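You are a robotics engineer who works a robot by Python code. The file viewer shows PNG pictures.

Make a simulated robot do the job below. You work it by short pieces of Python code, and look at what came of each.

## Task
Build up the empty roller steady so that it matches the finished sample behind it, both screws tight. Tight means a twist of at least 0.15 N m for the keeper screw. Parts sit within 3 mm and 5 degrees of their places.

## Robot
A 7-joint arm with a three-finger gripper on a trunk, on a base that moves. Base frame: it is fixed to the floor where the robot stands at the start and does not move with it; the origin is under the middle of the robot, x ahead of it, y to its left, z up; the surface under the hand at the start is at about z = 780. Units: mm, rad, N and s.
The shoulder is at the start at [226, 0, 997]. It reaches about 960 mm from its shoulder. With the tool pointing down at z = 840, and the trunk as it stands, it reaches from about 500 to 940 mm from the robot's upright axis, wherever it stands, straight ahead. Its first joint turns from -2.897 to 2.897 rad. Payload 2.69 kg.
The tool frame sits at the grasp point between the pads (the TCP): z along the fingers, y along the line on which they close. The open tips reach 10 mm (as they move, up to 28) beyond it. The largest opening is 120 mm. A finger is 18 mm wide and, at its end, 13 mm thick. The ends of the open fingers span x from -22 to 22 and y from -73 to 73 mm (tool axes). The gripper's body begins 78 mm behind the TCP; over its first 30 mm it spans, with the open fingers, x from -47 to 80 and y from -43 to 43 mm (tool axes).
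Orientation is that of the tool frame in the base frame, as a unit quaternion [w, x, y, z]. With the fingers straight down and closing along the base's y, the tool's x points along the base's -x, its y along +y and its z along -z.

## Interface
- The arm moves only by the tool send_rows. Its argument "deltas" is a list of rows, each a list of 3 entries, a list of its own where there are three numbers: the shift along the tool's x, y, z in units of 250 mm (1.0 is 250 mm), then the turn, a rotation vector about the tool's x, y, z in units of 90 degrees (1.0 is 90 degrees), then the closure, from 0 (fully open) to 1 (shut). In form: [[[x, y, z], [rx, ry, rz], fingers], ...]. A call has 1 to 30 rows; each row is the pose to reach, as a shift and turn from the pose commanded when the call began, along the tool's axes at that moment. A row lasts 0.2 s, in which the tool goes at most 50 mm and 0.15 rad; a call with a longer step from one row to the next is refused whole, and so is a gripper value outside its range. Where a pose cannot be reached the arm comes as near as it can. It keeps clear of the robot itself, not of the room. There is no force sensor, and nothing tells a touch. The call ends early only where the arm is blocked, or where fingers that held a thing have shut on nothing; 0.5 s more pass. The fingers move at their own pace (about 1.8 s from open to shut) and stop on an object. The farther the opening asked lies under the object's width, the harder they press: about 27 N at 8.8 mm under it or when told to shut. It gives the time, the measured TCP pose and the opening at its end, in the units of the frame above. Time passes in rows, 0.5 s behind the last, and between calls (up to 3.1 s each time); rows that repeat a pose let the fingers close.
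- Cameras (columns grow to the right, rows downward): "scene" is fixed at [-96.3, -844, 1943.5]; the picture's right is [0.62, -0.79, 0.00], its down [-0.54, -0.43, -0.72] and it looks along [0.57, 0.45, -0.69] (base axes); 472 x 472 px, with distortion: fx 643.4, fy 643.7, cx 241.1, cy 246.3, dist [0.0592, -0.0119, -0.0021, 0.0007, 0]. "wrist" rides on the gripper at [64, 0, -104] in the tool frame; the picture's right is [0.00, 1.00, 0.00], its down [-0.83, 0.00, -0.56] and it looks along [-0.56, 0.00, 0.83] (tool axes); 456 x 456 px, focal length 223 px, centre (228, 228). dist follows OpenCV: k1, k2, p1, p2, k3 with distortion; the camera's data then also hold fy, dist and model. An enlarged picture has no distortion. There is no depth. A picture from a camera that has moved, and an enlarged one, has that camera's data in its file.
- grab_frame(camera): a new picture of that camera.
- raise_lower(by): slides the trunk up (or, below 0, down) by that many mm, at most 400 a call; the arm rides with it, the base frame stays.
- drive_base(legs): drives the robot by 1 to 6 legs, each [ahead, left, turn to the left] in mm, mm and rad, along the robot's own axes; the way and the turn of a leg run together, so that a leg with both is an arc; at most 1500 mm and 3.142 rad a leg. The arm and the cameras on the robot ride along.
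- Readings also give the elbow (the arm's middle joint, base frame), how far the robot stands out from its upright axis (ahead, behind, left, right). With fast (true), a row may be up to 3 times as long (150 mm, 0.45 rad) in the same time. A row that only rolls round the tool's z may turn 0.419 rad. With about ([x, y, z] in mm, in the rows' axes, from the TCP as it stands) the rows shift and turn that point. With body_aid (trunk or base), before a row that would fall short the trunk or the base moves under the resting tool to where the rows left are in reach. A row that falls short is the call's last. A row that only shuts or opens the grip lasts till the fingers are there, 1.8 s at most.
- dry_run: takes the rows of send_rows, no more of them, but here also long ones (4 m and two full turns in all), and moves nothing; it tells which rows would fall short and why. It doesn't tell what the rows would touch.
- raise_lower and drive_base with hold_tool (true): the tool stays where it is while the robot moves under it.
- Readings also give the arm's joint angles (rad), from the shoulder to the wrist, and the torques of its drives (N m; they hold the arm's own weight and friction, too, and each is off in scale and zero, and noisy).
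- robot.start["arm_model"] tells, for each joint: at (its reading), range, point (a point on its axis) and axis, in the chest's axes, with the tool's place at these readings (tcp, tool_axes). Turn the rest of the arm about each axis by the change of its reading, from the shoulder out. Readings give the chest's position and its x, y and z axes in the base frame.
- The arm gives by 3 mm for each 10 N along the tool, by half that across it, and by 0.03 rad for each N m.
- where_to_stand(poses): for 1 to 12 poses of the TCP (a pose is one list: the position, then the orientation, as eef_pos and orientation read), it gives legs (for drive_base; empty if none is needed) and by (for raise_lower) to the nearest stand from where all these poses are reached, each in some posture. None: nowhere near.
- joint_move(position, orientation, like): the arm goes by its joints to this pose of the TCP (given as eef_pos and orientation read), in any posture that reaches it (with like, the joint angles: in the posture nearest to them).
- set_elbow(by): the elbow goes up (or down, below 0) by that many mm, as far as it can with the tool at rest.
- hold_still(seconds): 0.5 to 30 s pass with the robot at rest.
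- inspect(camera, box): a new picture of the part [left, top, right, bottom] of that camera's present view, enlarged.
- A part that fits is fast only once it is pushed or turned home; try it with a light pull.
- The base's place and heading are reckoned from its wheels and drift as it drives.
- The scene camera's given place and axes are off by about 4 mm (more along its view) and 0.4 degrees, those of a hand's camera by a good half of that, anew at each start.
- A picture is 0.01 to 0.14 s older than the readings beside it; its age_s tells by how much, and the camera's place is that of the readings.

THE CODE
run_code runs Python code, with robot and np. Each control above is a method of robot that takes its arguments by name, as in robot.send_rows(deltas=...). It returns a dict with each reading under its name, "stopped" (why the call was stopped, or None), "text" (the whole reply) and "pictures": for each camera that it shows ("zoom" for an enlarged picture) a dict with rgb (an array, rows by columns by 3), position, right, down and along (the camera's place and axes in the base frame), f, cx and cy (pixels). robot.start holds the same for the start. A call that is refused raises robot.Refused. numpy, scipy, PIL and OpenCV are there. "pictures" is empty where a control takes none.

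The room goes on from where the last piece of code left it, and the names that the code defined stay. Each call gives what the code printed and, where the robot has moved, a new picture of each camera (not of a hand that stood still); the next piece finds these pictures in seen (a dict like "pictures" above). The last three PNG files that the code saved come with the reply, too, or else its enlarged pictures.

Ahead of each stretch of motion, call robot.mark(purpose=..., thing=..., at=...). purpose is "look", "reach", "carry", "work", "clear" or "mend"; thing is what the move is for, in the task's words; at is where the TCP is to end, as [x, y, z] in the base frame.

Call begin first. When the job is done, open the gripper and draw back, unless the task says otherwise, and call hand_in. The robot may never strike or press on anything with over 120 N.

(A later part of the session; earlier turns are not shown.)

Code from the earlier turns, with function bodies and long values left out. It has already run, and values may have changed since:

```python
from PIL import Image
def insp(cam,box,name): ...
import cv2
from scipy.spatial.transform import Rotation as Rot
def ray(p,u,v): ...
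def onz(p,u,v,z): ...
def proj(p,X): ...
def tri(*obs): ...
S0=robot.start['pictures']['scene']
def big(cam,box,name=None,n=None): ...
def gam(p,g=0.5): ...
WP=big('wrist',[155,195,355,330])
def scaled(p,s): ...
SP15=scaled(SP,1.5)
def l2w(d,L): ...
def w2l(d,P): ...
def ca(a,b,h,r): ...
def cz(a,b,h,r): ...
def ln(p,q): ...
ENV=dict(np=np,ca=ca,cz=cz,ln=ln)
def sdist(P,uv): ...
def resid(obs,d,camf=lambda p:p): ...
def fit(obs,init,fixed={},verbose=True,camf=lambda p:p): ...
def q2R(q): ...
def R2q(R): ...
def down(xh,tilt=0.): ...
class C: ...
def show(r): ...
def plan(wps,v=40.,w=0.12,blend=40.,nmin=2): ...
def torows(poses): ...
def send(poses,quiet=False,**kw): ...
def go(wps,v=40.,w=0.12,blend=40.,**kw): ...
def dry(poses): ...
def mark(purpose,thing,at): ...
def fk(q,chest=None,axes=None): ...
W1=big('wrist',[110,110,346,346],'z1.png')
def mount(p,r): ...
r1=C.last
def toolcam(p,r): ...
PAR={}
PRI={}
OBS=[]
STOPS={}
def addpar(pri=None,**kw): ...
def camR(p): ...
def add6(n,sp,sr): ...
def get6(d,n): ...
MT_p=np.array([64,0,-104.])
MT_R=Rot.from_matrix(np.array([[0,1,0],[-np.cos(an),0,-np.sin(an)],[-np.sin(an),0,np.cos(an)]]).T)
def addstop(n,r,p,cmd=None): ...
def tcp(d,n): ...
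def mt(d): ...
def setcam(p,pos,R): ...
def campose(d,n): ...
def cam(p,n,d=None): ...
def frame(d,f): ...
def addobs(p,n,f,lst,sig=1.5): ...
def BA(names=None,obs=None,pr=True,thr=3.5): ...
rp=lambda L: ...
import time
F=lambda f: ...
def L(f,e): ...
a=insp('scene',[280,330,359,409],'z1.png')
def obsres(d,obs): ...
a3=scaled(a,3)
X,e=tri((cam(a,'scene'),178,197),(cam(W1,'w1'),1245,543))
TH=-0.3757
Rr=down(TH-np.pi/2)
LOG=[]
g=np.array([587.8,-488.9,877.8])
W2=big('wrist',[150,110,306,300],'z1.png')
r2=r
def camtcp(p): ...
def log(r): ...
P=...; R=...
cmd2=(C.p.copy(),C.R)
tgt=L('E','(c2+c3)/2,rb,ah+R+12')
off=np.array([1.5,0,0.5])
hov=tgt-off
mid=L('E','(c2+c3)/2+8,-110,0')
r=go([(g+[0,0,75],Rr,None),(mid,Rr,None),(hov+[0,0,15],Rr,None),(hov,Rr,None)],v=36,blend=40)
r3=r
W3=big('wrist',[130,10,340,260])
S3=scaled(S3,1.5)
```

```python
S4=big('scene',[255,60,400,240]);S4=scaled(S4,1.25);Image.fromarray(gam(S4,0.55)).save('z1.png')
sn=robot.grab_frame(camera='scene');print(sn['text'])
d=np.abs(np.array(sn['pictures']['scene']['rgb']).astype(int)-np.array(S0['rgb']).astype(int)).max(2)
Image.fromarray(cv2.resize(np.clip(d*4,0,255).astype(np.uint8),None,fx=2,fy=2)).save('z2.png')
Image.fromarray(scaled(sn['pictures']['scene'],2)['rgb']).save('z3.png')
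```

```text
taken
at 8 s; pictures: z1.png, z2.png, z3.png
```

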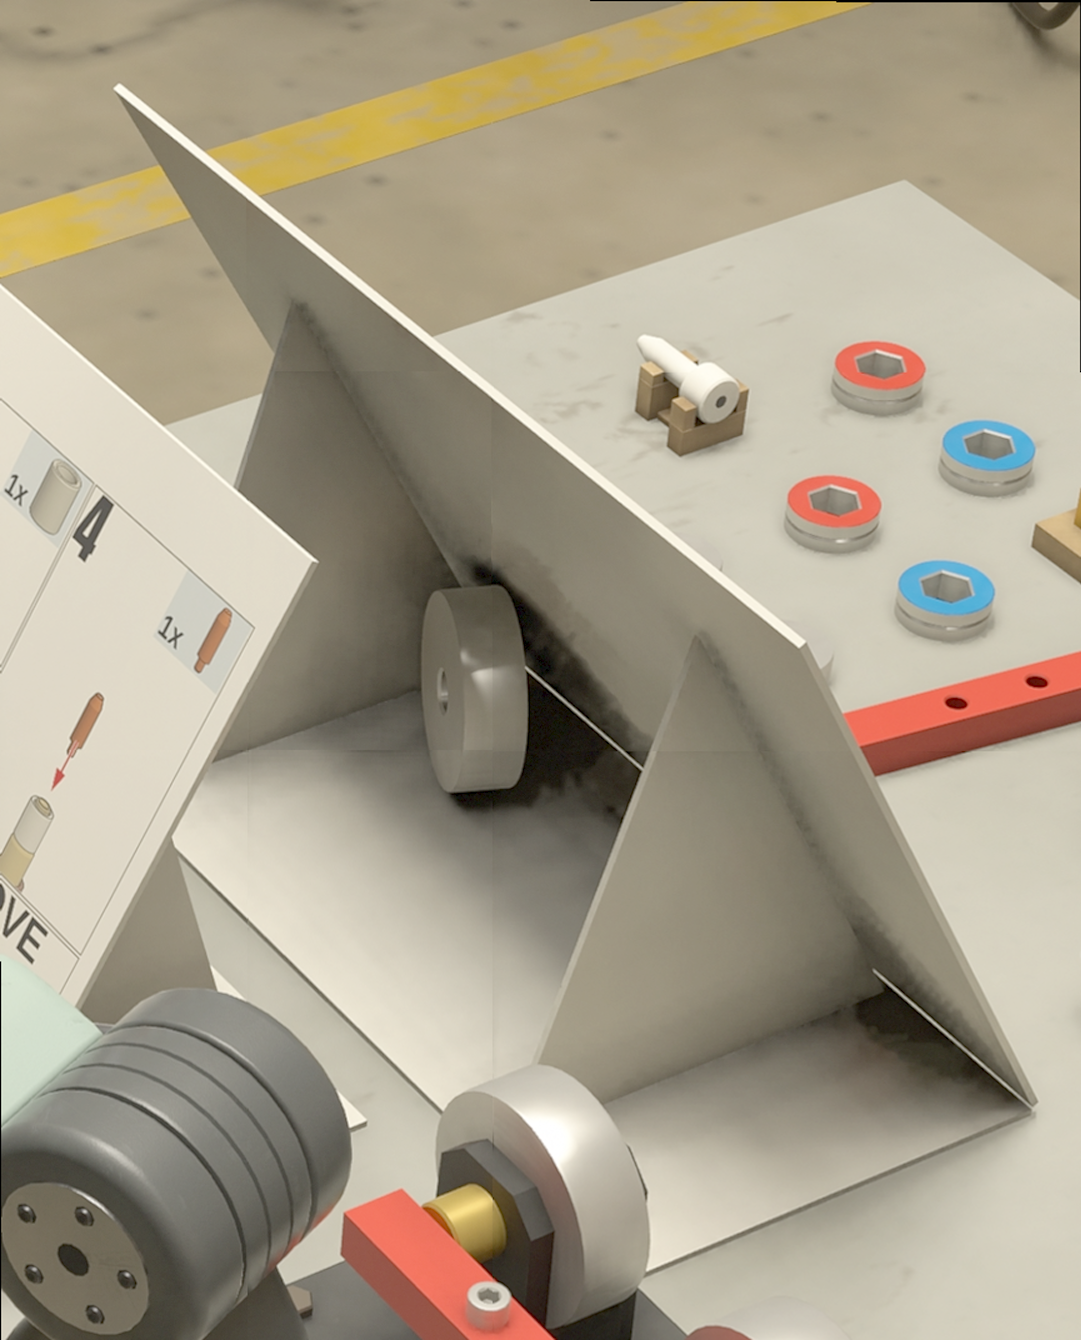

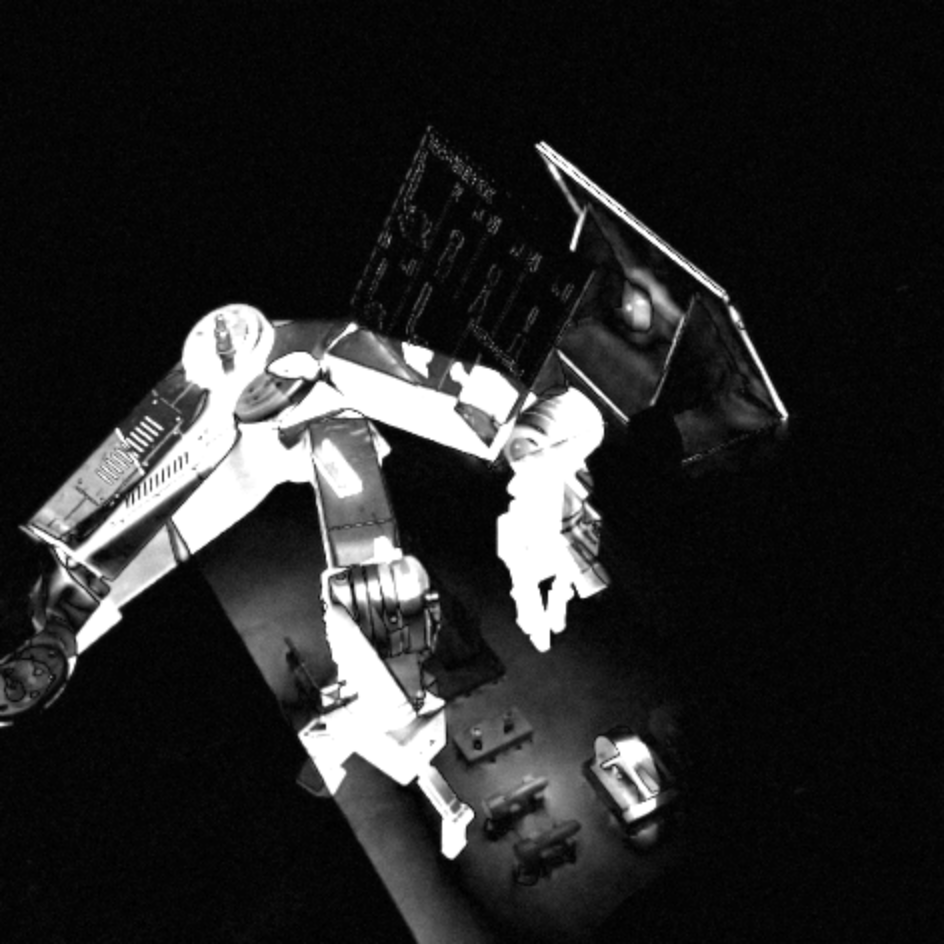

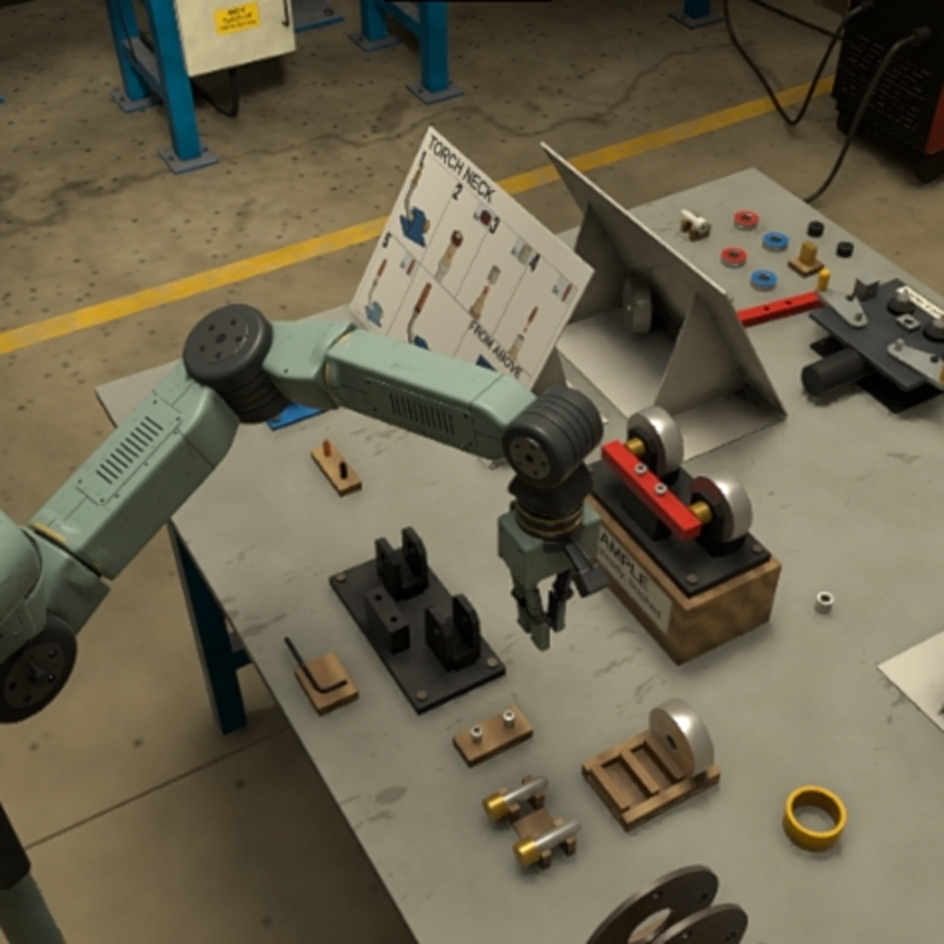

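```python
S5=big('scene',[170,55,400,240]);Image.fromarray(gam(S5,0.55)).save('z1.png')
sn=robot.grab_frame(camera='scene');print({k:v for k,v in sn.items() if k!='pictures'})
A=np.array(S0['rgb'])[55:240,170:400];B=np.array(sn['pictures']['scene']['rgb'])[55:240,170:400]
Image.fromarray(cv2.resize(np.vstack([A,B]).astype(np.uint8),None,fx=4,fy=4,interpolation=cv2.INTER_CUBIC)).save('z2.png')
```

```text
{'stopped': None, 'text': 'taken', 'taken': ''}
at 8 s; pictures: z1.png, z2.png
```

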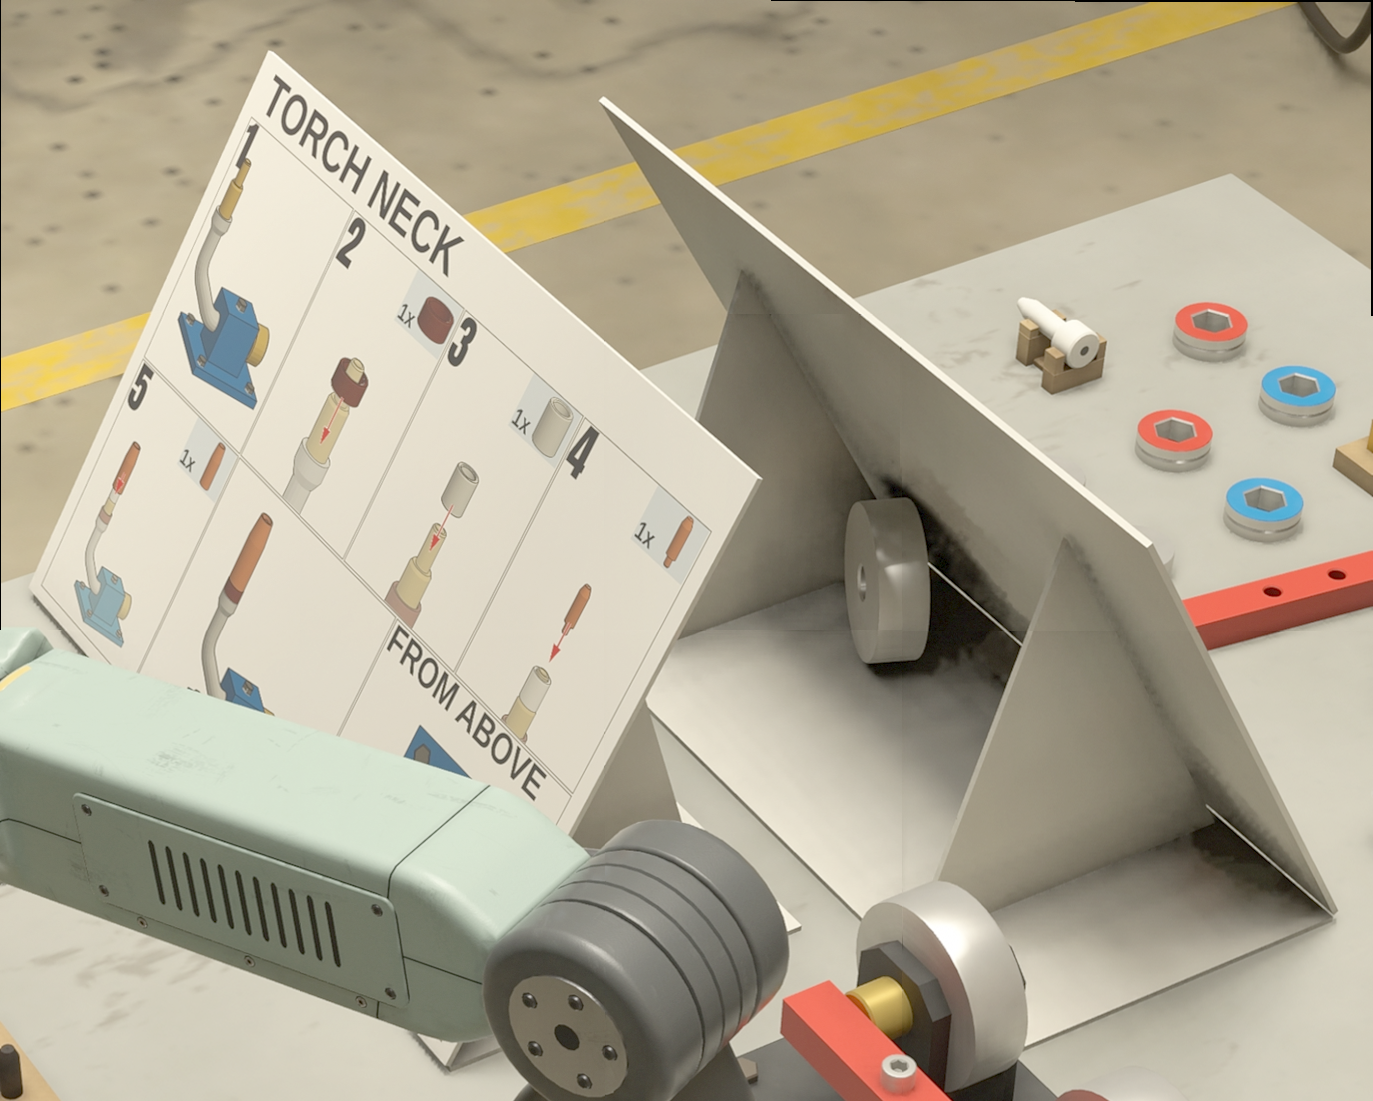

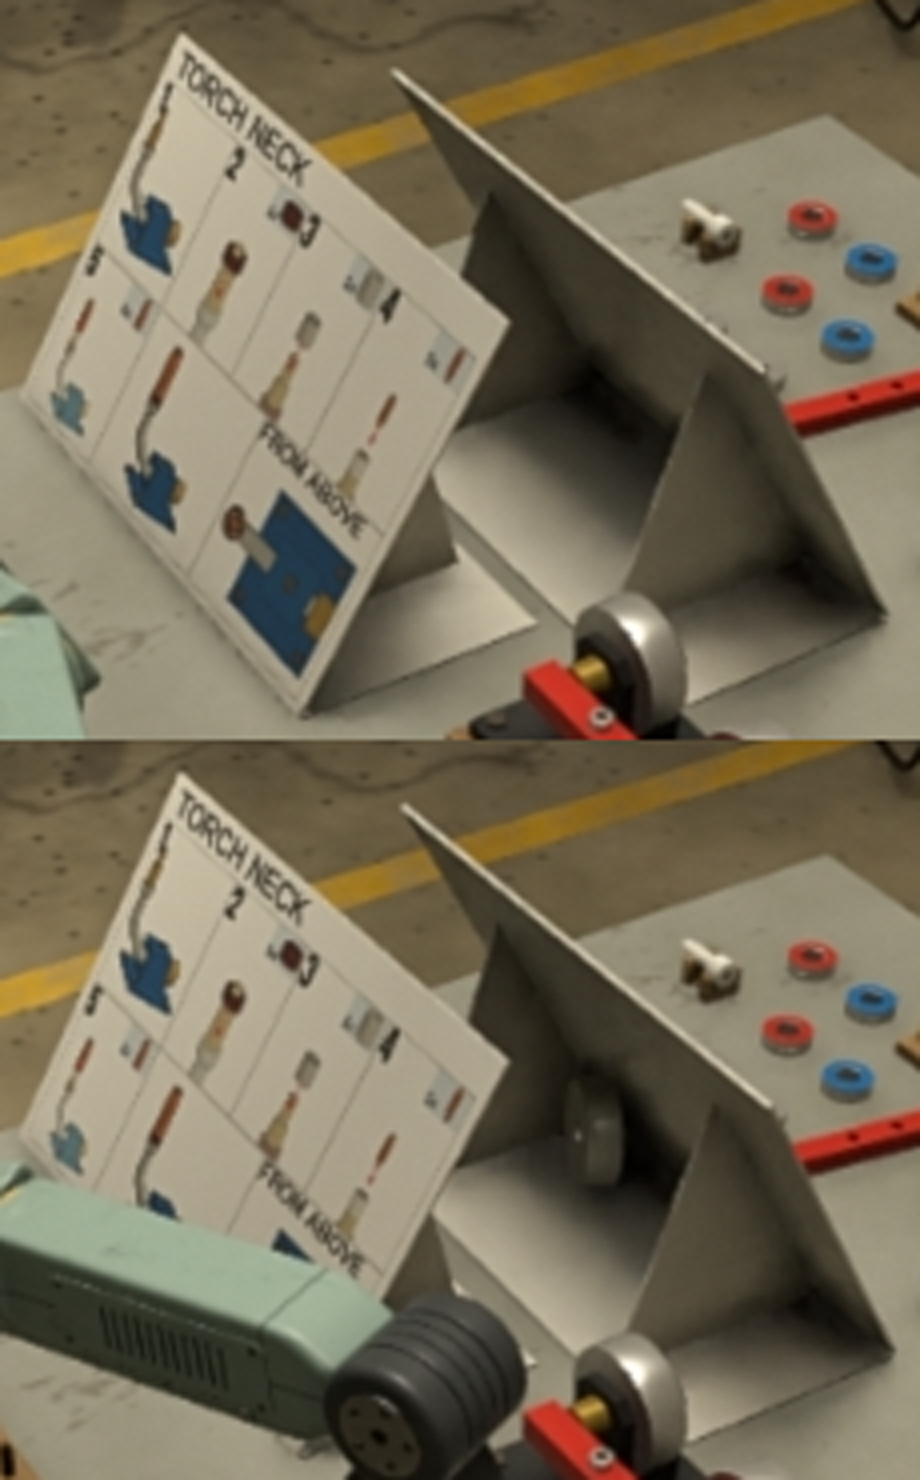

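```python
c5=cam(S5,'scene');c4=cam(S4,'scene')
OG2=[('0,0,0',(1337,919)),('-ta,0,tz',(1150,545)),('-ta,Wd,tz',(602,100)),('-ta*ga,g1,tz*ga',(1066,537)),('-ta*ga,Wd-g1,tz*ga',(742,270)),
('ln((0,g1,2),(-bd,g1,2))',[(993,905),(1200,827)]),('ln((0,Wd-g1,2),(-bd,Wd-g1,2))',[(677,640),(845,581)]),
('ln((-gd,g1,2),(-ta*ga,g1,tz*ga))',[(937,880),(1000,705)]),('ln((-gd,Wd-g1,2),(-ta*ga,Wd-g1,tz*ga))',[(697,415)]),
('ln((-bd,0,0),(-bd,Wd,0))',[(650,713),(860,918)]),('ln((-bd,0,0),(0,0,0))',[(1026,1050)])]
G2=fit([(c5,e,uv) for e,uv in OG2],dict(X=1220,Y=-330,th=-.37,ta=150,tz=220,Wd=380,ga=.8,g1=80,bd=180,gd=180),dict(Z=780.3))
OG1=[('0,0,0',(447,1072)),('0,Wd,0',(30,594)),('ta,0,tz',(760,480)),('ta,Wd,tz',(270,52)),('bd,0,0',(801,931))]
G1=fit([(c5,e,uv) for e,uv in OG1],dict(X=880,Y=-50,th=-.37,ta=150,tz=220,Wd=380,bd=180),dict(Z=780.3))
ORl=[('-w/2,0,hc',(442,690)),('ca(-w/2,0,hc,R)',[(421,680),(428,610),(440,590),(457,630),(464,720),(455,790),(432,765)]),('ca(w/2,0,hc,R)',[(503,587),(521,630),(528,710),(520,775)])]
GR=fit([(c4,e,uv) for e,uv in ORl],dict(X=1200,Y=-60,th=-.9),dict(Z=780.3,hc=41.5,R=39.44,w=24.6))
GR2=fit([(c4,e,uv) for e,uv in ORl],dict(X=1200,Y=-60,th=-.9,hc=41.5),dict(Z=780.3,R=39.44,w=24.6))
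E=F('E')
def inE(G,e): return w2l(E,l2w(G,np.array(eval(e,ENV,G),float)))[0]
for e in ['0,0,0','0,Wd,0','-ta,0,tz','-ta,Wd,tz','-bd,0,0','-gd,g1,0','-gd,Wd-g1,0','-ta*ga,Wd-g1,tz*ga']: print('sign2',e,inE(G2,e))
for e in ['0,0,0','0,Wd,0','ta,0,tz','ta,Wd,tz','bd,0,0']: print('sign1',e,inE(G1,e))
print('roller',inE(GR,'0,0,hc'),np.degrees(GR['th']-E['th']))
print('sample',w2l(E,L('S','-wa,wb,wh')),w2l(E,L('S','wa,-wb,wh')))
for n,(u,v) in dict(c1=(48,193),edge=(209,471),c2=(378,84),e2=(471,138),keep=(387,154),tips=(168,238),torch=(145,190)).items(): print(n,w2l(E,onz(S0,u,v,780)))
print('robot',w2l(E,[0,0,0]))
```

```text
{'X': 1229.92, 'Y': -335.06, 'th': -0.3802, 'ta': 149.88, 'tz': 261.52, 'Wd': 417.72, 'ga': 0.79, 'g1': 84.09, 'bd': 189.16, 'gd': 180.27} rms 2.4 max 4.73
{'X': 895.2, 'Y': -74.49, 'th': -0.376, 'ta': 149.49, 'tz': 261.76, 'Wd': 419.14, 'bd': 189.9} rms 0.32 max 0.75
{'X': 1276.61, 'Y': -53.86, 'th': -0.7817} rms 1.09 max 1.75
{'X': 1259.11, 'Y': -63.99, 'th': -0.7885, 'hc': 55.56} rms 0.91 max 1.65
sign2 0,0,0 [621.59   70.391  -0.04 ]
sign2 0,Wd,0 [623.472 488.103  -0.04 ]
sign2 -ta,0,tz [471.71   71.066 261.475]
sign2 -ta,Wd,tz [473.592 488.779 261.475]
sign2 -bd,0,0 [432.43   71.243  -0.04 ]
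sign2 -gd,g1,0 [441.706 155.294  -0.04 ]
sign2 -gd,Wd-g1,0 [442.83  404.824  -0.04 ]
sign2 -ta*ga,Wd-g1,tz*ga [504.694 404.546 206.546]
sign1 0,0,0 [214.61  189.977  -0.04 ]
sign1 0,Wd,0 [214.737 609.116  -0.04 ]
sign1 ta,0,tz [364.104 189.931 261.718]
sign1 ta,Wd,tz [364.23  609.071 261.718]
sign1 bd,0,0 [404.508 189.919  -0.04 ]
roller [561.849 349.111  41.46 ] -23.265342214591453
sample [[231.628  43.677  99.432]] [[ 364.467 -203.16    99.432]]
c1 [[-179.139  622.508   -0.34 ]]
edge [[-179.557 -346.103   -0.34 ]]
c2 [[1012.826  625.359   -0.34 ]]
e2 [[1052.031  217.635   -0.34 ]]
keep [[774.279 284.711  -0.34 ]]
tips [[ 33.94 282.57  -0.34]]
torch [[ 64.256 497.848  -0.34 ]]
robot [[-645.486  -69.191 -780.34 ]]
at 8 s; pictures: none, as the robot has not moved
```

```python
S6=('x','y','z','rx','ry','rz')
def deps(ob):
    p,n,f,e,uv,sig,_=ob
    s={k for k in e.co_names if k in PAR}
    if n=='scene': s|={'sc_'+c for c in S6}
    else:
        s|={'mt_'+c for c in S6}
        if n!='tool': s|={n+'_'+c for c in S6}|set(STOPS[n].get('od',()))
    if f and f[0]=='@': s|={f[1:]+'_'+c for c in S6}|set(STOPS[f[1:]].get('od',()))
    elif f: s|={f+'X',f+'Y',f+'th','Z'}
    return s
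ODO=[None]
def odo(d,od):
    """true = T(reckoned); turn about the robot's place"""
    if not od: return np.zeros(3),Rot.identity(),np.zeros(3)
    return np.array([d[od[0]],d[od[1]],0]),Rot.from_euler('z',d[od[2]]),ODC[od]
ODC={}
def tcp0(d,n):
    dp,dR=get6(d,n+'_');s=STOPS[n];return s['p']+dp,s['R']*dR
def tcp(d,n):
    P,R=tcp0(d,n);t,Q,c=odo(d,STOPS[n].get('od'));return Q.apply(P-c)+c+t,Q*R
def addstop(n,r,p,cmd=None):
    STOPS[n]=dict(p=np.array(r['eef_pos'],float),R=q2R(r['orientation']),cp=np.array(p['position'],float),cR=camR(p),cmd=cmd or (C.p.copy(),C.R),r=r,od=ODO[0] or ())
    add6(n+'_',.5,.002)
def stopres(d,n):
    gp,gR=get6(d,'gv_');s=STOPS[n];P,R=tcp0(d,n)
    return np.r_[(P+R.apply(MT_p+gp)-s['cp'])/.5,((R*MT_R*gR).inv()*s['cR']).as_rotvec()/.002]
def BA(names=None,show=None,thr=3.5,it=6):
    names=list(names or PAR);ix={n:i for i,n in enumerate(names)}
    obs=[o for o in OBS if deps(o)&set(names)];D=[deps(o) for o in obs]
    st=[n for n in STOPS if n+'_x' in ix]
    for k in range(it):
        r0=obsres(PAR,obs)+[stopres(PAR,n) for n in st];o=np.r_[0,np.cumsum([len(x) for x in r0])]
        J=np.zeros((o[-1],len(names)))
        for n in names:
            h=1e-5 if n.endswith(('th','rx','ry','rz')) else 1e-3
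            d=dict(PAR);d[n]+=h;I=[i for i in range(len(obs)) if n in D[i]]
            for i,x in zip(I,obsres(d,[obs[i] for i in I])): J[o[i]:o[i+1],ix[n]]=(x-r0[i])/h
            for j,s in enumerate(st):
                if n.startswith((s+'_','gv_')): i=len(obs)+j;J[o[i]:o[i+1],ix[n]]=(stopres(d,s)-r0[i])/h
        r=np.concatenate(r0);wt=1/np.sqrt(1+(r/2)**2) if k>0 else np.ones_like(r)
        H=J.T@(J*wt[:,None])+1e-6*np.eye(len(names));g=J.T@(r*wt)
        for n in names:
            if n in PRI: H[ix[n],ix[n]]+=1/PRI[n][1]**2;g[ix[n]]+=(PAR[n]-PRI[n][0])/PRI[n][1]**2
        dx=-np.linalg.solve(H,g)
        for n in names: PAR[n]+=float(dx[ix[n]])
        if k>0 and dx@H@dx<.05: break
    sd=np.sqrt(np.diag(np.linalg.inv(H)))
    sh=[n for n in names if (any(n==s or (s.endswith('_') and n.startswith(s)) for s in show.split()) if show else n.split('_')[0] not in STOPS)]
    print(', '.join(f"{n}={PAR[n]:.4f}({sd[ix[n]]:.4f})" if n.endswith(('th','rx','ry','rz')) else f"{n}={PAR[n]:.2f}({sd[ix[n]]:.2f})" for n in sh),'rms',np.sqrt(np.mean(r**2)).round(2))
    for ob,x in zip(obs,obsres(PAR,obs)):
        if np.abs(x).max()>thr and id(ob) not in SEEN_OUT: print('  outlier',ob[1],ob[6],(x*ob[5]).round(1));SEEN_OUT.add(id(ob))
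SEEN_OUT=set()
PAR['sr']=7.4
for n in('w0','w1'):
    for c in 'xyz': PRI[n+'_'+c]=(0,.5)
addstop('w2',r2,W2,cmd2);addstop('w3',r3,W3)
addobs(W2,'w2','R',[('-ra,-rrb,rh',(668,26)),('-ra,-rrb,0',(650,7)),('ln((-ra,-rrb,rh),(ra,-rrb,rh))',[(10,23)]),('ln((-ra,rrb,rh),(ra,rrb,rh))',[(110,613)])],2)
addobs(W3,'w3','R',[('-ra,rrb,rh',(553,356)),('ln((-ra,rrb,rh),(ra,rrb,rh))',[(10,354)])],2)
addobs(W3,'w3','E',[('pa,-pb,0',(563,1127)),('pa,-pb,ph',(563,1151)),('-pa,-pb,ph',(1044,1151)),('-pa,-pb,0',(1029,1128)),('ba,-bb,bh',(611,1203)),('ln((pa,-pb,ph),(pa,pb,ph))',[(565,1490)])])
addobs(W3,'w3','P',[('ca(d2,pn,pz,hr)',[(1183,244),(1194,290),(1180,370),(1145,423),(1133,402)]),('ca(d2,pn,pz,sr)',[(1182,310),(1170,370)])])
addpar(BX=560,BY=-340,Bth=-.375,sa=39,sw=19,sk=15,sp=19,st=33)
addobs(W3,'w3','B',[('sa,-sw,0',(655,742)),('sa,-sw,sk',(658,757)),('-sa,-sw,0',(1039,743)),('-sa,-sw,sk',(1060,758)),('-sa,sw,sk',(1027,937)),('sp,0,st',(761,875)),('-sp,0,st',(966,875))])
addobs(SP15,'scene','B',[('-sp,0,st',(166,273)),('sp,0,st',(308,204)),('-sa,-sw,sk',(132,404)),('-sa,sw,sk',(57,299)),('sa,-sw,sk',(416,266)),('sa,sw,sk',(338,162)),('-sa,-sw,0',(133,443)),('sa,-sw,0',(414,303))])
addobs(WP,'w0','B',[('-sp,0,st',(703,366)),('sp,0,st',(647,450)),('-sa,-sw,sk',(673,270)),('-sa,sw,sk',(772,301)),('sa,-sw,sk',(569,438)),('-sa,-sw,0',(667,241)),('sa,-sw,0',(566,408))])
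t=time.time();BA();print(time.time()-t)
for n in STOPS: print(n,tcp(PAR,n)[0]-STOPS[n]['cmd'][0],tcp(PAR,n)[0]-STOPS[n]['p'],1000*(STOPS[n]['cmd'][1].inv()*tcp(PAR,n)[1]).as_rotvec())
print(L('R','a2+w/2,0,hc'))
a=big('scene',[280,335,370,425]);a=scaled(a,2)
def draw(p,n,curves,name='z1.png',g=.6,col=(255,0,0)):
    im=np.ascontiguousarray(gam(p,g));c=cam(p,n) if n else p
    for X in curves:
        P=proj(c,X)
        if len(P)==1: cv2.circle(im,tuple(int(round(v)) for v in P[0]),3,col,1)
        else: cv2.polylines(im,[np.round(P*16).astype(np.int32)],False,col,1,cv2.LINE_AA,4)
    Image.fromarray(im).save(name)
def LC(f,e): return l2w(F(f),np.array(eval(e,ENV,PAR),float))
draw(a,'scene',[LC('R','ca(a2,0,hc,R)'),LC('R','ca(a2+w,0,hc,R)')])
```

```text
sc_x=0.27(2.09), sc_y=-4.85(1.97), sc_z=4.79(2.49), sc_rx=-0.0009(0.0015), sc_ry=-0.0048(0.0017), sc_rz=0.0023(0.0016), mt_x=-0.40(0.47), mt_y=0.60(0.29), mt_z=0.81(1.38), mt_rx=-0.0042(0.0015), mt_ry=0.0018(0.0017), mt_rz=-0.0038(0.0019), gv_x=-0.03(0.38), gv_y=-0.70(0.37), gv_z=-1.94(0.36), gv_rx=0.0002(0.0014), gv_ry=0.0028(0.0014), gv_rz=-0.0027(0.0014), Z=779.97(1.39), pa=56.80(0.14), pb=113.87(0.26), ph=13.03(0.23), ba=45.41(0.17), bb=102.81(0.29), bh=18.01(0.30), ka=-34.58(0.17), qw=11.66(0.15), qb=33.56(0.19), k1=55.44(0.32), sb=18.95(0.26), c1=-4.60(0.16), c2=3.94(0.19), c3=30.82(0.20), c4=39.54(0.20), rb=61.94(0.15), cw=24.22(0.11), ct=12.89(0.10), cs=75.03(0.27), ch=85.46(0.27), ah=65.56(0.33), EX=623.66(0.60), EY=-170.49(0.62), Eth=-0.3705(0.0022), SX=873.06(0.86), SY=-353.62(0.87), Sth=-0.3708(0.0023), wa=66.57(0.29), wb=123.80(0.36), wh=99.81(0.54), kw=10.81(0.20), kb=79.82(0.28), k2=72.94(0.42), RX=620.54(0.44), RY=-500.84(0.47), Rth=-0.3713(0.0021), ra=59.52(0.15), rrb=41.45(0.11), a1=-46.91(0.19), a2=22.58(0.17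), hc=46.57(0.33), R=39.64(0.11), w=24.71(0.10), rh=19.02(0.35), PX=475.47(0.41), PY=-434.30(0.39), Pth=-0.3681(0.0032), pn=29.87(0.09), pz=25.50(0.31), hr=11.83(0.08), hl=16.90(0.15), sr=7.58(0.27), sl=53.92(0.20), tr=5.06(0.15), d2=-0.06(0.20), tip47=26.03(1.49), g47=23.61(0.22), sh=81.42(0.53), BX=554.48(0.37), BY=-341.40(0.42), Bth=-0.3699(0.0029), sa=39.74(0.12), sw=17.91(0.12), sk=15.28(0.33), sp=19.88(0.16), st=32.93(0.38) rms 0.88
  outlier scene c1,-rb+cw,ph [2.9 6.5]
  outlier w0 ca(a1,0,hc,R) [-3.2  0.4  1.  -0.8  0.9 -7.1 -8.1]
1.220592737197876
w0 [0.429 0.457 0.112] [0.429 0.457 0.112] [-0.611 -0.258  0.062]
w1 [1.36  0.824 0.796] [0.46  0.624 0.096] [-2.727 -4.79  -0.308]
w2 [0.539 0.211 0.084] [-0.261 -0.389 -0.016] [-0.949 -3.464 -4.033]
w3 [ 0.142 -1.171 -0.19 ] [ 0.142 -1.171 -0.19 ] [ 1.538  1.201 -0.079]
[ 653.092 -513.518  826.542]
at 8 s; pictures: z1.png
```

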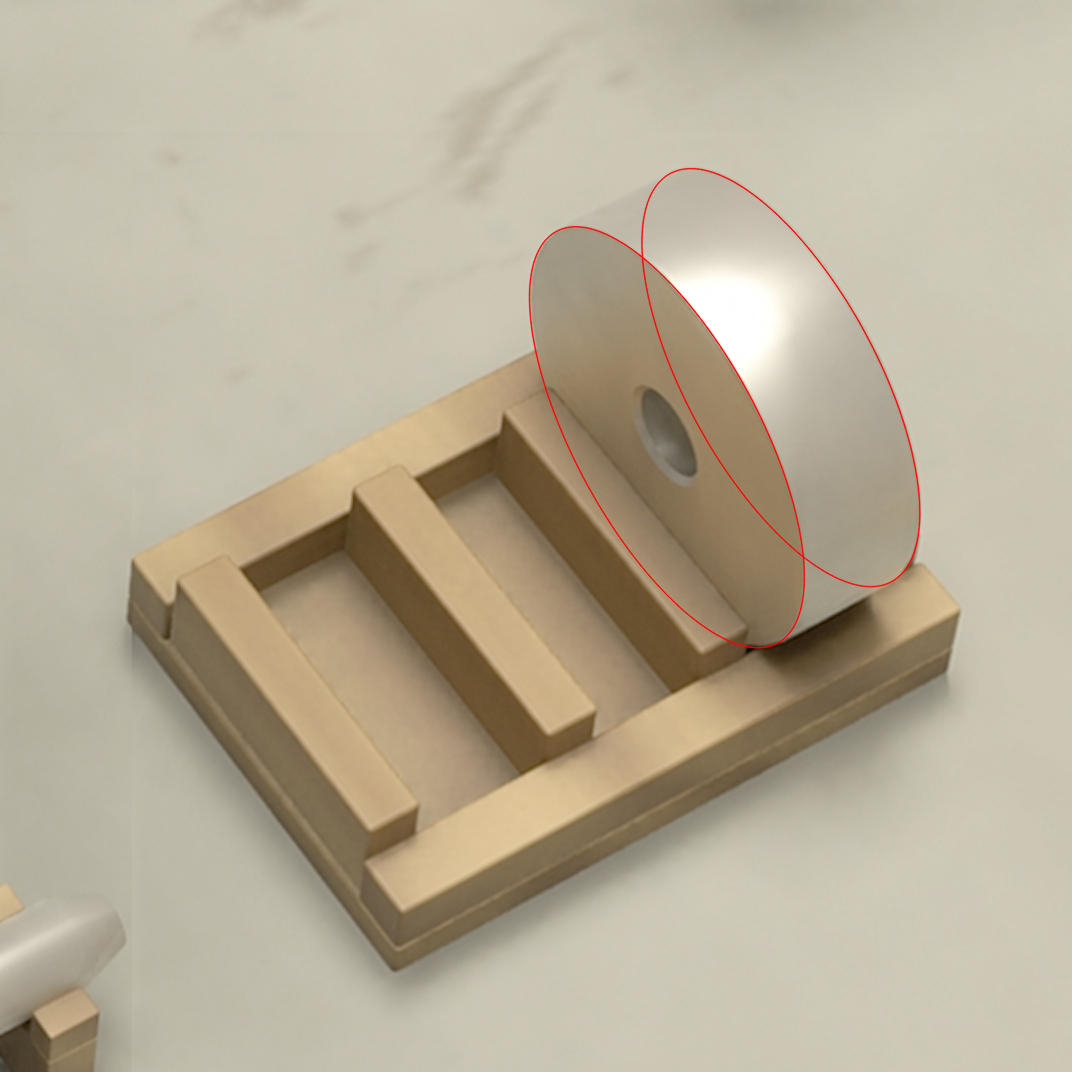

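```python
TH=-0.371;Rn=down(TH+np.pi)
def log(r):
    p=r['pictures'].get('wrist') or robot.grab_frame(camera='wrist')['pictures']['wrist']
    gp,gR=get6(PAR,'gv_');R=camR(p)*(MT_R*gR).inv();P=p['position']-R.apply(MT_p+gp)
    print('  eef-cmd',(np.array(r['eef_pos'])-C.p).round(2),'cam-cmd',(P-C.p).round(2),'camrot mrad',(1000*(C.R.inv()*R).as_rotvec()).round(1))
g=L('R','a2+w/2,0,hc')-[.5,.3,0]
mark('reach','second roller',g)
r=go([(g+[0,0,115],Rn,104),(g+[0,0,50],Rn,104),(g,Rn,104)],v=30,w=.14,blend=30);log(r)
r4=r;W4=big('wrist',[100,130,356,340],'z1.png');addstop('w4',r4,W4)
draw(W4,'w4',[LC('R','ca(a2,0,hc,R)'),LC('R','ca(a2+w,0,hc,R)'),LC('R','a2,0,hc')],g=.8)
```

```text
t 12.0 stopped None pos [651.4, -515.7, 825.7] cmd [ 652.6 -513.8  826.5] rot err(tool) [ 0.002 -0.     0.001] open 103.7
  q [0.4, 1.679, 1.573, 0.956, 1.48, 1.632, 2.157] tq [0.44, 23.82, -5.77, 1.18, 0.03, -0.03, -0.14] elbow [542.7, -169.2, 1033.7] trunk [-574.0, 40.0] base [0.4, 1.4, 0.001]
  eef-cmd [-1.19 -1.88 -0.84] cam-cmd [ 1.36 -1.87 -0.98] camrot mrad [ 1.  -1.6  1.4]
at 12 s; pictures: scene, wrist, z1.png
```

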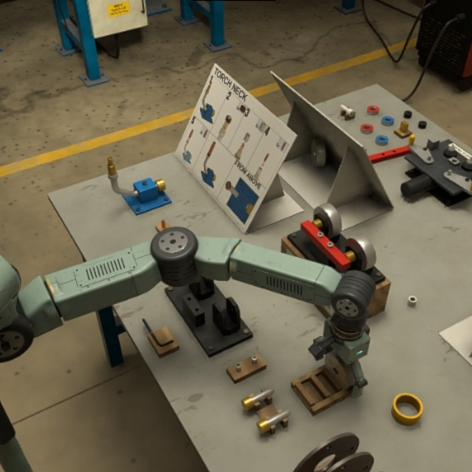

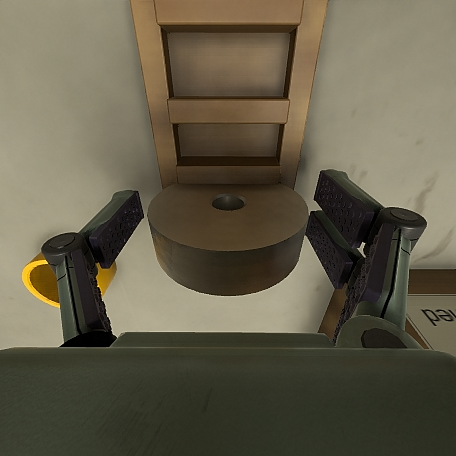

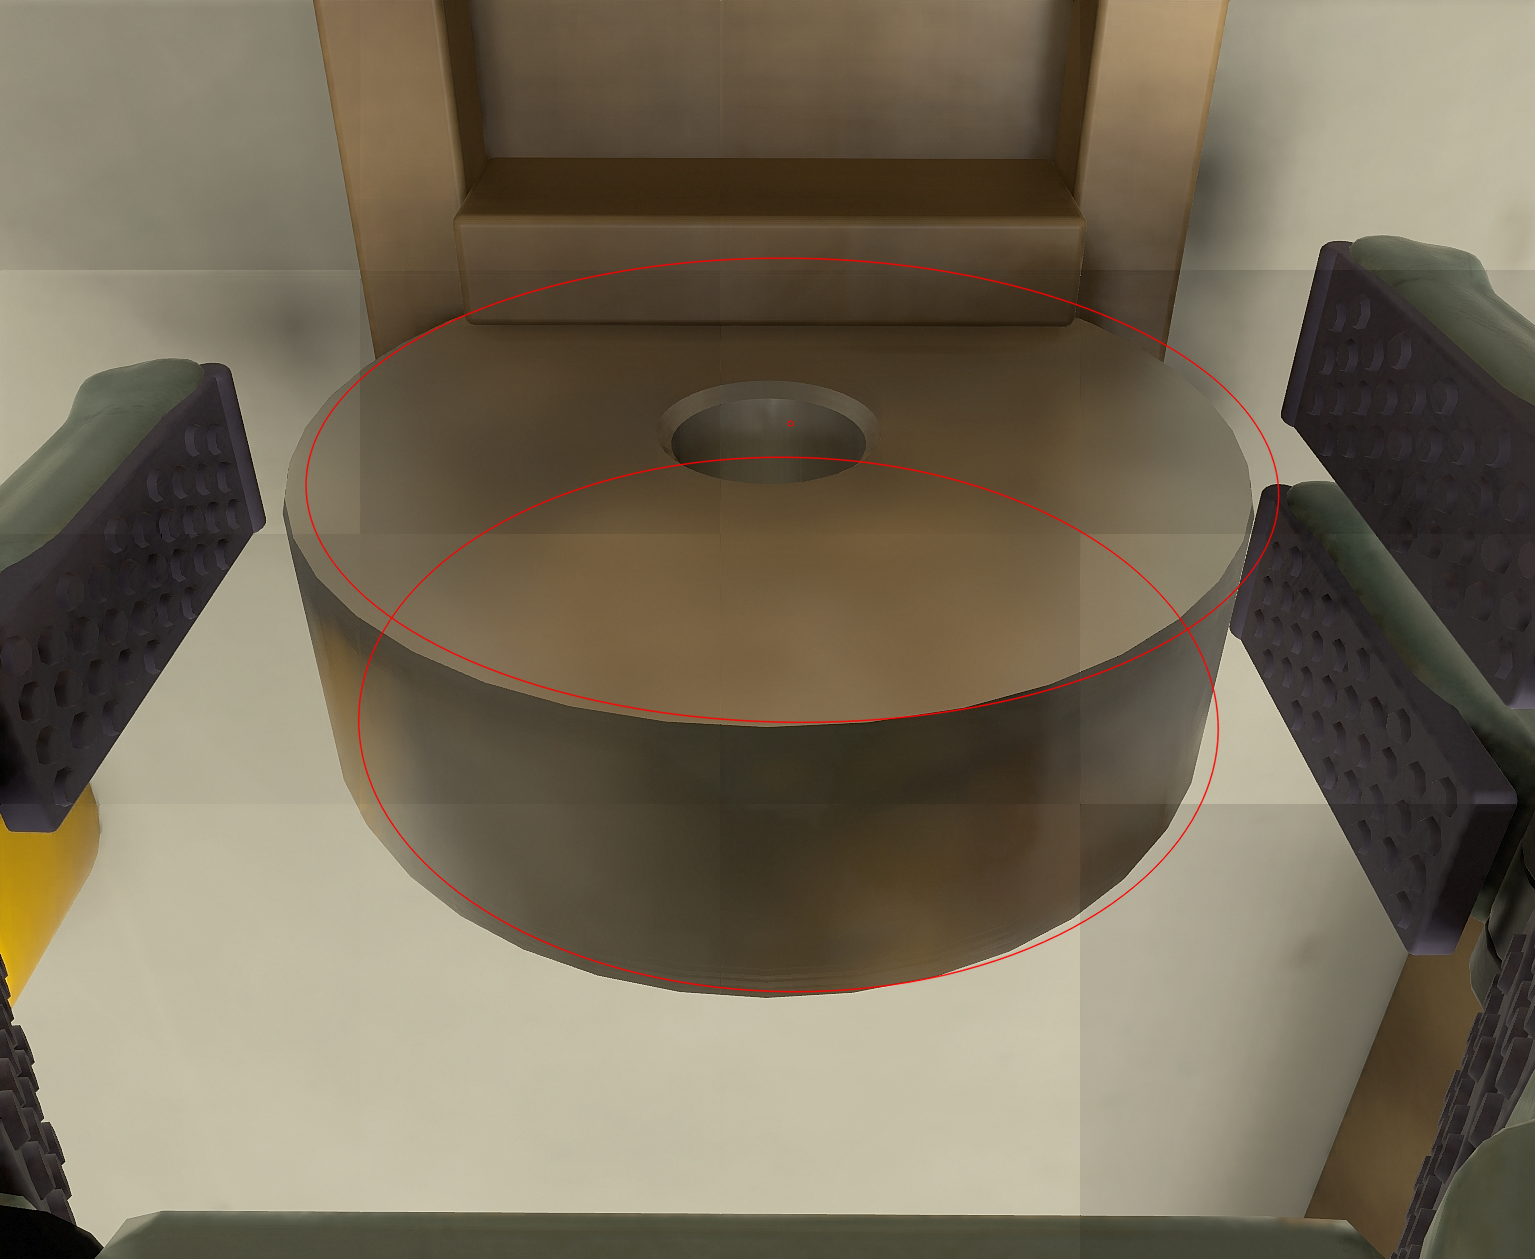

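```python
EP=['e1']
def newep(n): EP[0]=n;addpar(1.0,**{n+'_'+c:0 for c in 'xyz'})
newep('e0');newep('e1')
for n in STOPS:
    STOPS[n]['ep']='e0' if n in('w0','w1','w2') else 'e1'
    for c in 'xyz': PRI[n+'_'+c]=(0,.9)
def addstop(n,r,p,cmd=None,free=True):
    STOPS[n]=dict(p=np.array(r['eef_pos'],float),R=q2R(r['orientation']),cp=np.array(p['position'],float),cR=camR(p),cmd=cmd or (C.p.copy(),C.R),r=r,od=ODO[0] or (),ep=EP[0],cs=.5 if free else 3)
    add6(n+'_',.9,.002)
def stopres(d,n):
    gp,gR=get6(d,'gv_');s=STOPS[n];P,R=tcp0(d,n);e=np.array([d[s['ep']+'_'+c] for c in 'xyz'])
    return np.r_[(P+R.apply(MT_p+gp)-s['cp'])/.9,((R*MT_R*gR).inv()*s['cR']).as_rotvec()/.002,(P-s['cmd'][0]-e)/s.get('cs',.5)]
import inspect as _i
def BA(names=None,show=None,thr=3.5,it=6):
    names=list(names or PAR);ix={n:i for i,n in enumerate(names)}
    obs=[o for o in OBS if deps(o)&set(names)];D=[deps(o) for o in obs]
    st=[n for n in STOPS if n+'_x' in ix]
    for k in range(it):
        r0=obsres(PAR,obs)+[stopres(PAR,n) for n in st];o=np.r_[0,np.cumsum([len(x) for x in r0])]
        J=np.zeros((o[-1],len(names)))
        for n in names:
            h=1e-5 if n.endswith(('th','rx','ry','rz')) else 1e-3
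            d=dict(PAR);d[n]+=h;I=[i for i in range(len(obs)) if n in D[i]]
            for i,x in zip(I,obsres(d,[obs[i] for i in I])): J[o[i]:o[i+1],ix[n]]=(x-r0[i])/h
            for j,s in enumerate(st):
                if n.startswith((s+'_','gv_',STOPS[s]['ep']+'_')): i=len(obs)+j;J[o[i]:o[i+1],ix[n]]=(stopres(d,s)-r0[i])/h
        r=np.concatenate(r0);wt=1/np.sqrt(1+(r/2)**2) if k>0 else np.ones_like(r)
        H=J.T@(J*wt[:,None])+1e-6*np.eye(len(names));g=J.T@(r*wt)
        for n in names:
            if n in PRI: H[ix[n],ix[n]]+=1/PRI[n][1]**2;g[ix[n]]+=(PAR[n]-PRI[n][0])/PRI[n][1]**2
        dx=-np.linalg.solve(H,g)
        for n in names: PAR[n]+=float(dx[ix[n]])
        if k>0 and dx@H@dx<.05: break
    sd=np.sqrt(np.diag(np.linalg.inv(H)))
    sh=[n for n in names if (any(n==s or (s.endswith('_') and n.startswith(s)) for s in show.split()) if show else n.split('_')[0] not in STOPS)]
    print(', '.join(f"{n}={PAR[n]:.4f}({sd[ix[n]]:.4f})" if n.endswith(('th','rx','ry','rz')) else f"{n}={PAR[n]:.2f}({sd[ix[n]]:.2f})" for n in sh),'rms',np.sqrt(np.mean(r**2)).round(2))
    for ob,x in zip(obs,obsres(PAR,obs)):
        if np.abs(x).max()>thr and id(ob) not in SEEN_OUT: print('  outlier',ob[1],ob[6],(x*ob[5]).round(1));SEEN_OUT.add(id(ob))
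addobs(W4,'w4','R',[('ca(a2,0,hc,R)',[(284,505),(325,395),(440,326),(415,652),(570,705),(768,726),(965,706),(1122,654),(1222,570),(1253,505),(1215,400),(1100,328)]),('ca(a2+w,0,hc,R)',[(367,826),(460,915),(597,975),(767,997),(937,976),(1073,917),(1167,829)]),
('ln((-ra,-rrb,rh),(ra,-rrb,rh))',[(313,5),(374,350)]),('ln((-ra,rrb,rh),(ra,rrb,rh))',[(1228,5),(1165,350)])],2.5)
BA(show='mt_ gv_ e0_ e1_ Z EX EY Eth RX RY Rth R w')
def rep(*ns):
    for n in ns or STOPS: print(n,'fit-cmd',tcp(PAR,n)[0]-STOPS[n]['cmd'][0],'fit-eef',tcp(PAR,n)[0]-STOPS[n]['p'],'rot mrad',1000*(STOPS[n]['cmd'][1].inv()*tcp(PAR,n)[1]).as_rotvec())
rep()
def intool(n,X): P,R=tcp(PAR,n);return R.inv().apply(np.array(X)-P)
print(intool('w4',L('R','a2+w/2,0,hc')))
r=send([(g,Rn,0)]);log(r)
Wa=big('wrist',[100,130,356,340])
mark('carry','second roller',L('E','(c2+c3)/2,rb,ah'))
r=go([(g+[0,0,8],Rn,0)],v=6);log(r)
Wb=big('wrist',[100,130,356,340])
Image.fromarray(gam(Wa,.7)).save('z1.png');Image.fromarray(gam(Wb,.7)).save('z2.png')
```

```text
mt_x=0.07(0.36), mt_y=0.81(0.26), mt_z=0.43(1.36), mt_rx=-0.0037(0.0014), mt_ry=0.0004(0.0015), mt_rz=-0.0031(0.0017), gv_x=-0.72(0.50), gv_y=-0.66(0.49), gv_z=-1.94(0.52), gv_rx=-0.0001(0.0012), gv_ry=0.0030(0.0012), gv_rz=-0.0025(0.0012), Z=780.06(1.39), EX=623.54(0.62), EY=-171.39(0.60), Eth=-0.3713(0.0020), RX=620.19(0.41), RY=-501.80(0.34), Rth=-0.3721(0.0019), R=39.60(0.11), w=24.77(0.09), e0_x=0.58(0.40), e0_y=0.18(0.41), e0_z=0.33(0.43), e1_x=-0.35(0.46), e1_y=-1.26(0.45), e1_z=-0.68(0.46) rms 0.86
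w0 fit-cmd [0.441 0.214 0.21 ] fit-eef [0.441 0.214 0.21 ] rot mrad [-0.246 -0.554  0.276]
w1 fit-cmd [1.139 0.505 0.755] fit-eef [0.239 0.305 0.055] rot mrad [-2.563 -4.533 -0.69 ]
w2 fit-cmd [ 0.358 -0.119  0.146] fit-eef [-0.442 -0.719  0.046] rot mrad [-0.689 -2.803 -3.94 ]
w3 fit-cmd [-0.036 -1.632 -0.492] fit-eef [-0.036 -1.632 -0.492] rot mrad [ 1.111  0.317 -0.145]
w4 fit-cmd [-0.767 -1.228 -1.045] fit-eef [ 0.425  0.654 -0.203] rot mrad [1.688 0.265 1.481]
[-0.595  0.837 -1.376]
t 13.3 stopped None pos [653.2, -515.4, 825.1] cmd [ 652.6 -513.8  826.5] rot err(tool) [ 0.     0.    -0.001] open 78.9
  q [0.401, 1.681, 1.574, 0.951, 1.482, 1.634, 2.157] tq [2.66, 23.58, -5.99, 1.68, -0.5, -0.26, -0.12] elbow [543.2, -171.2, 1037.2] trunk [-574.0, 40.0] base [0.4, 1.4, 0.001]
  eef-cmd [ 0.61 -1.58 -1.44] cam-cmd [ 0.79 -1.45 -0.42] camrot mrad [-1.  -1.  -1.5]
t 14.2 stopped None pos [652.5, -515.6, 831.2] cmd [ 652.6 -513.8  834.5] rot err(tool) [ 0.     0.002 -0.001] open 78.9
  q [0.403, 1.688, 1.569, 0.948, 1.477, 1.641, 2.159] tq [0.95, 29.23, -8.5, 0.26, 0.06, 0.08, -0.07] elbow [540.1, -172.2, 1037.3] trunk [-574.0, 40.0] base [0.4, 1.4, 0.001]
  eef-cmd [-0.09 -1.78 -3.34] cam-cmd [-0.58 -2.69 -4.98] camrot mrad [ 1.6  1.5 -0.3]
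at 14 s; pictures: scene, wrist, z1.png, z2.png
```

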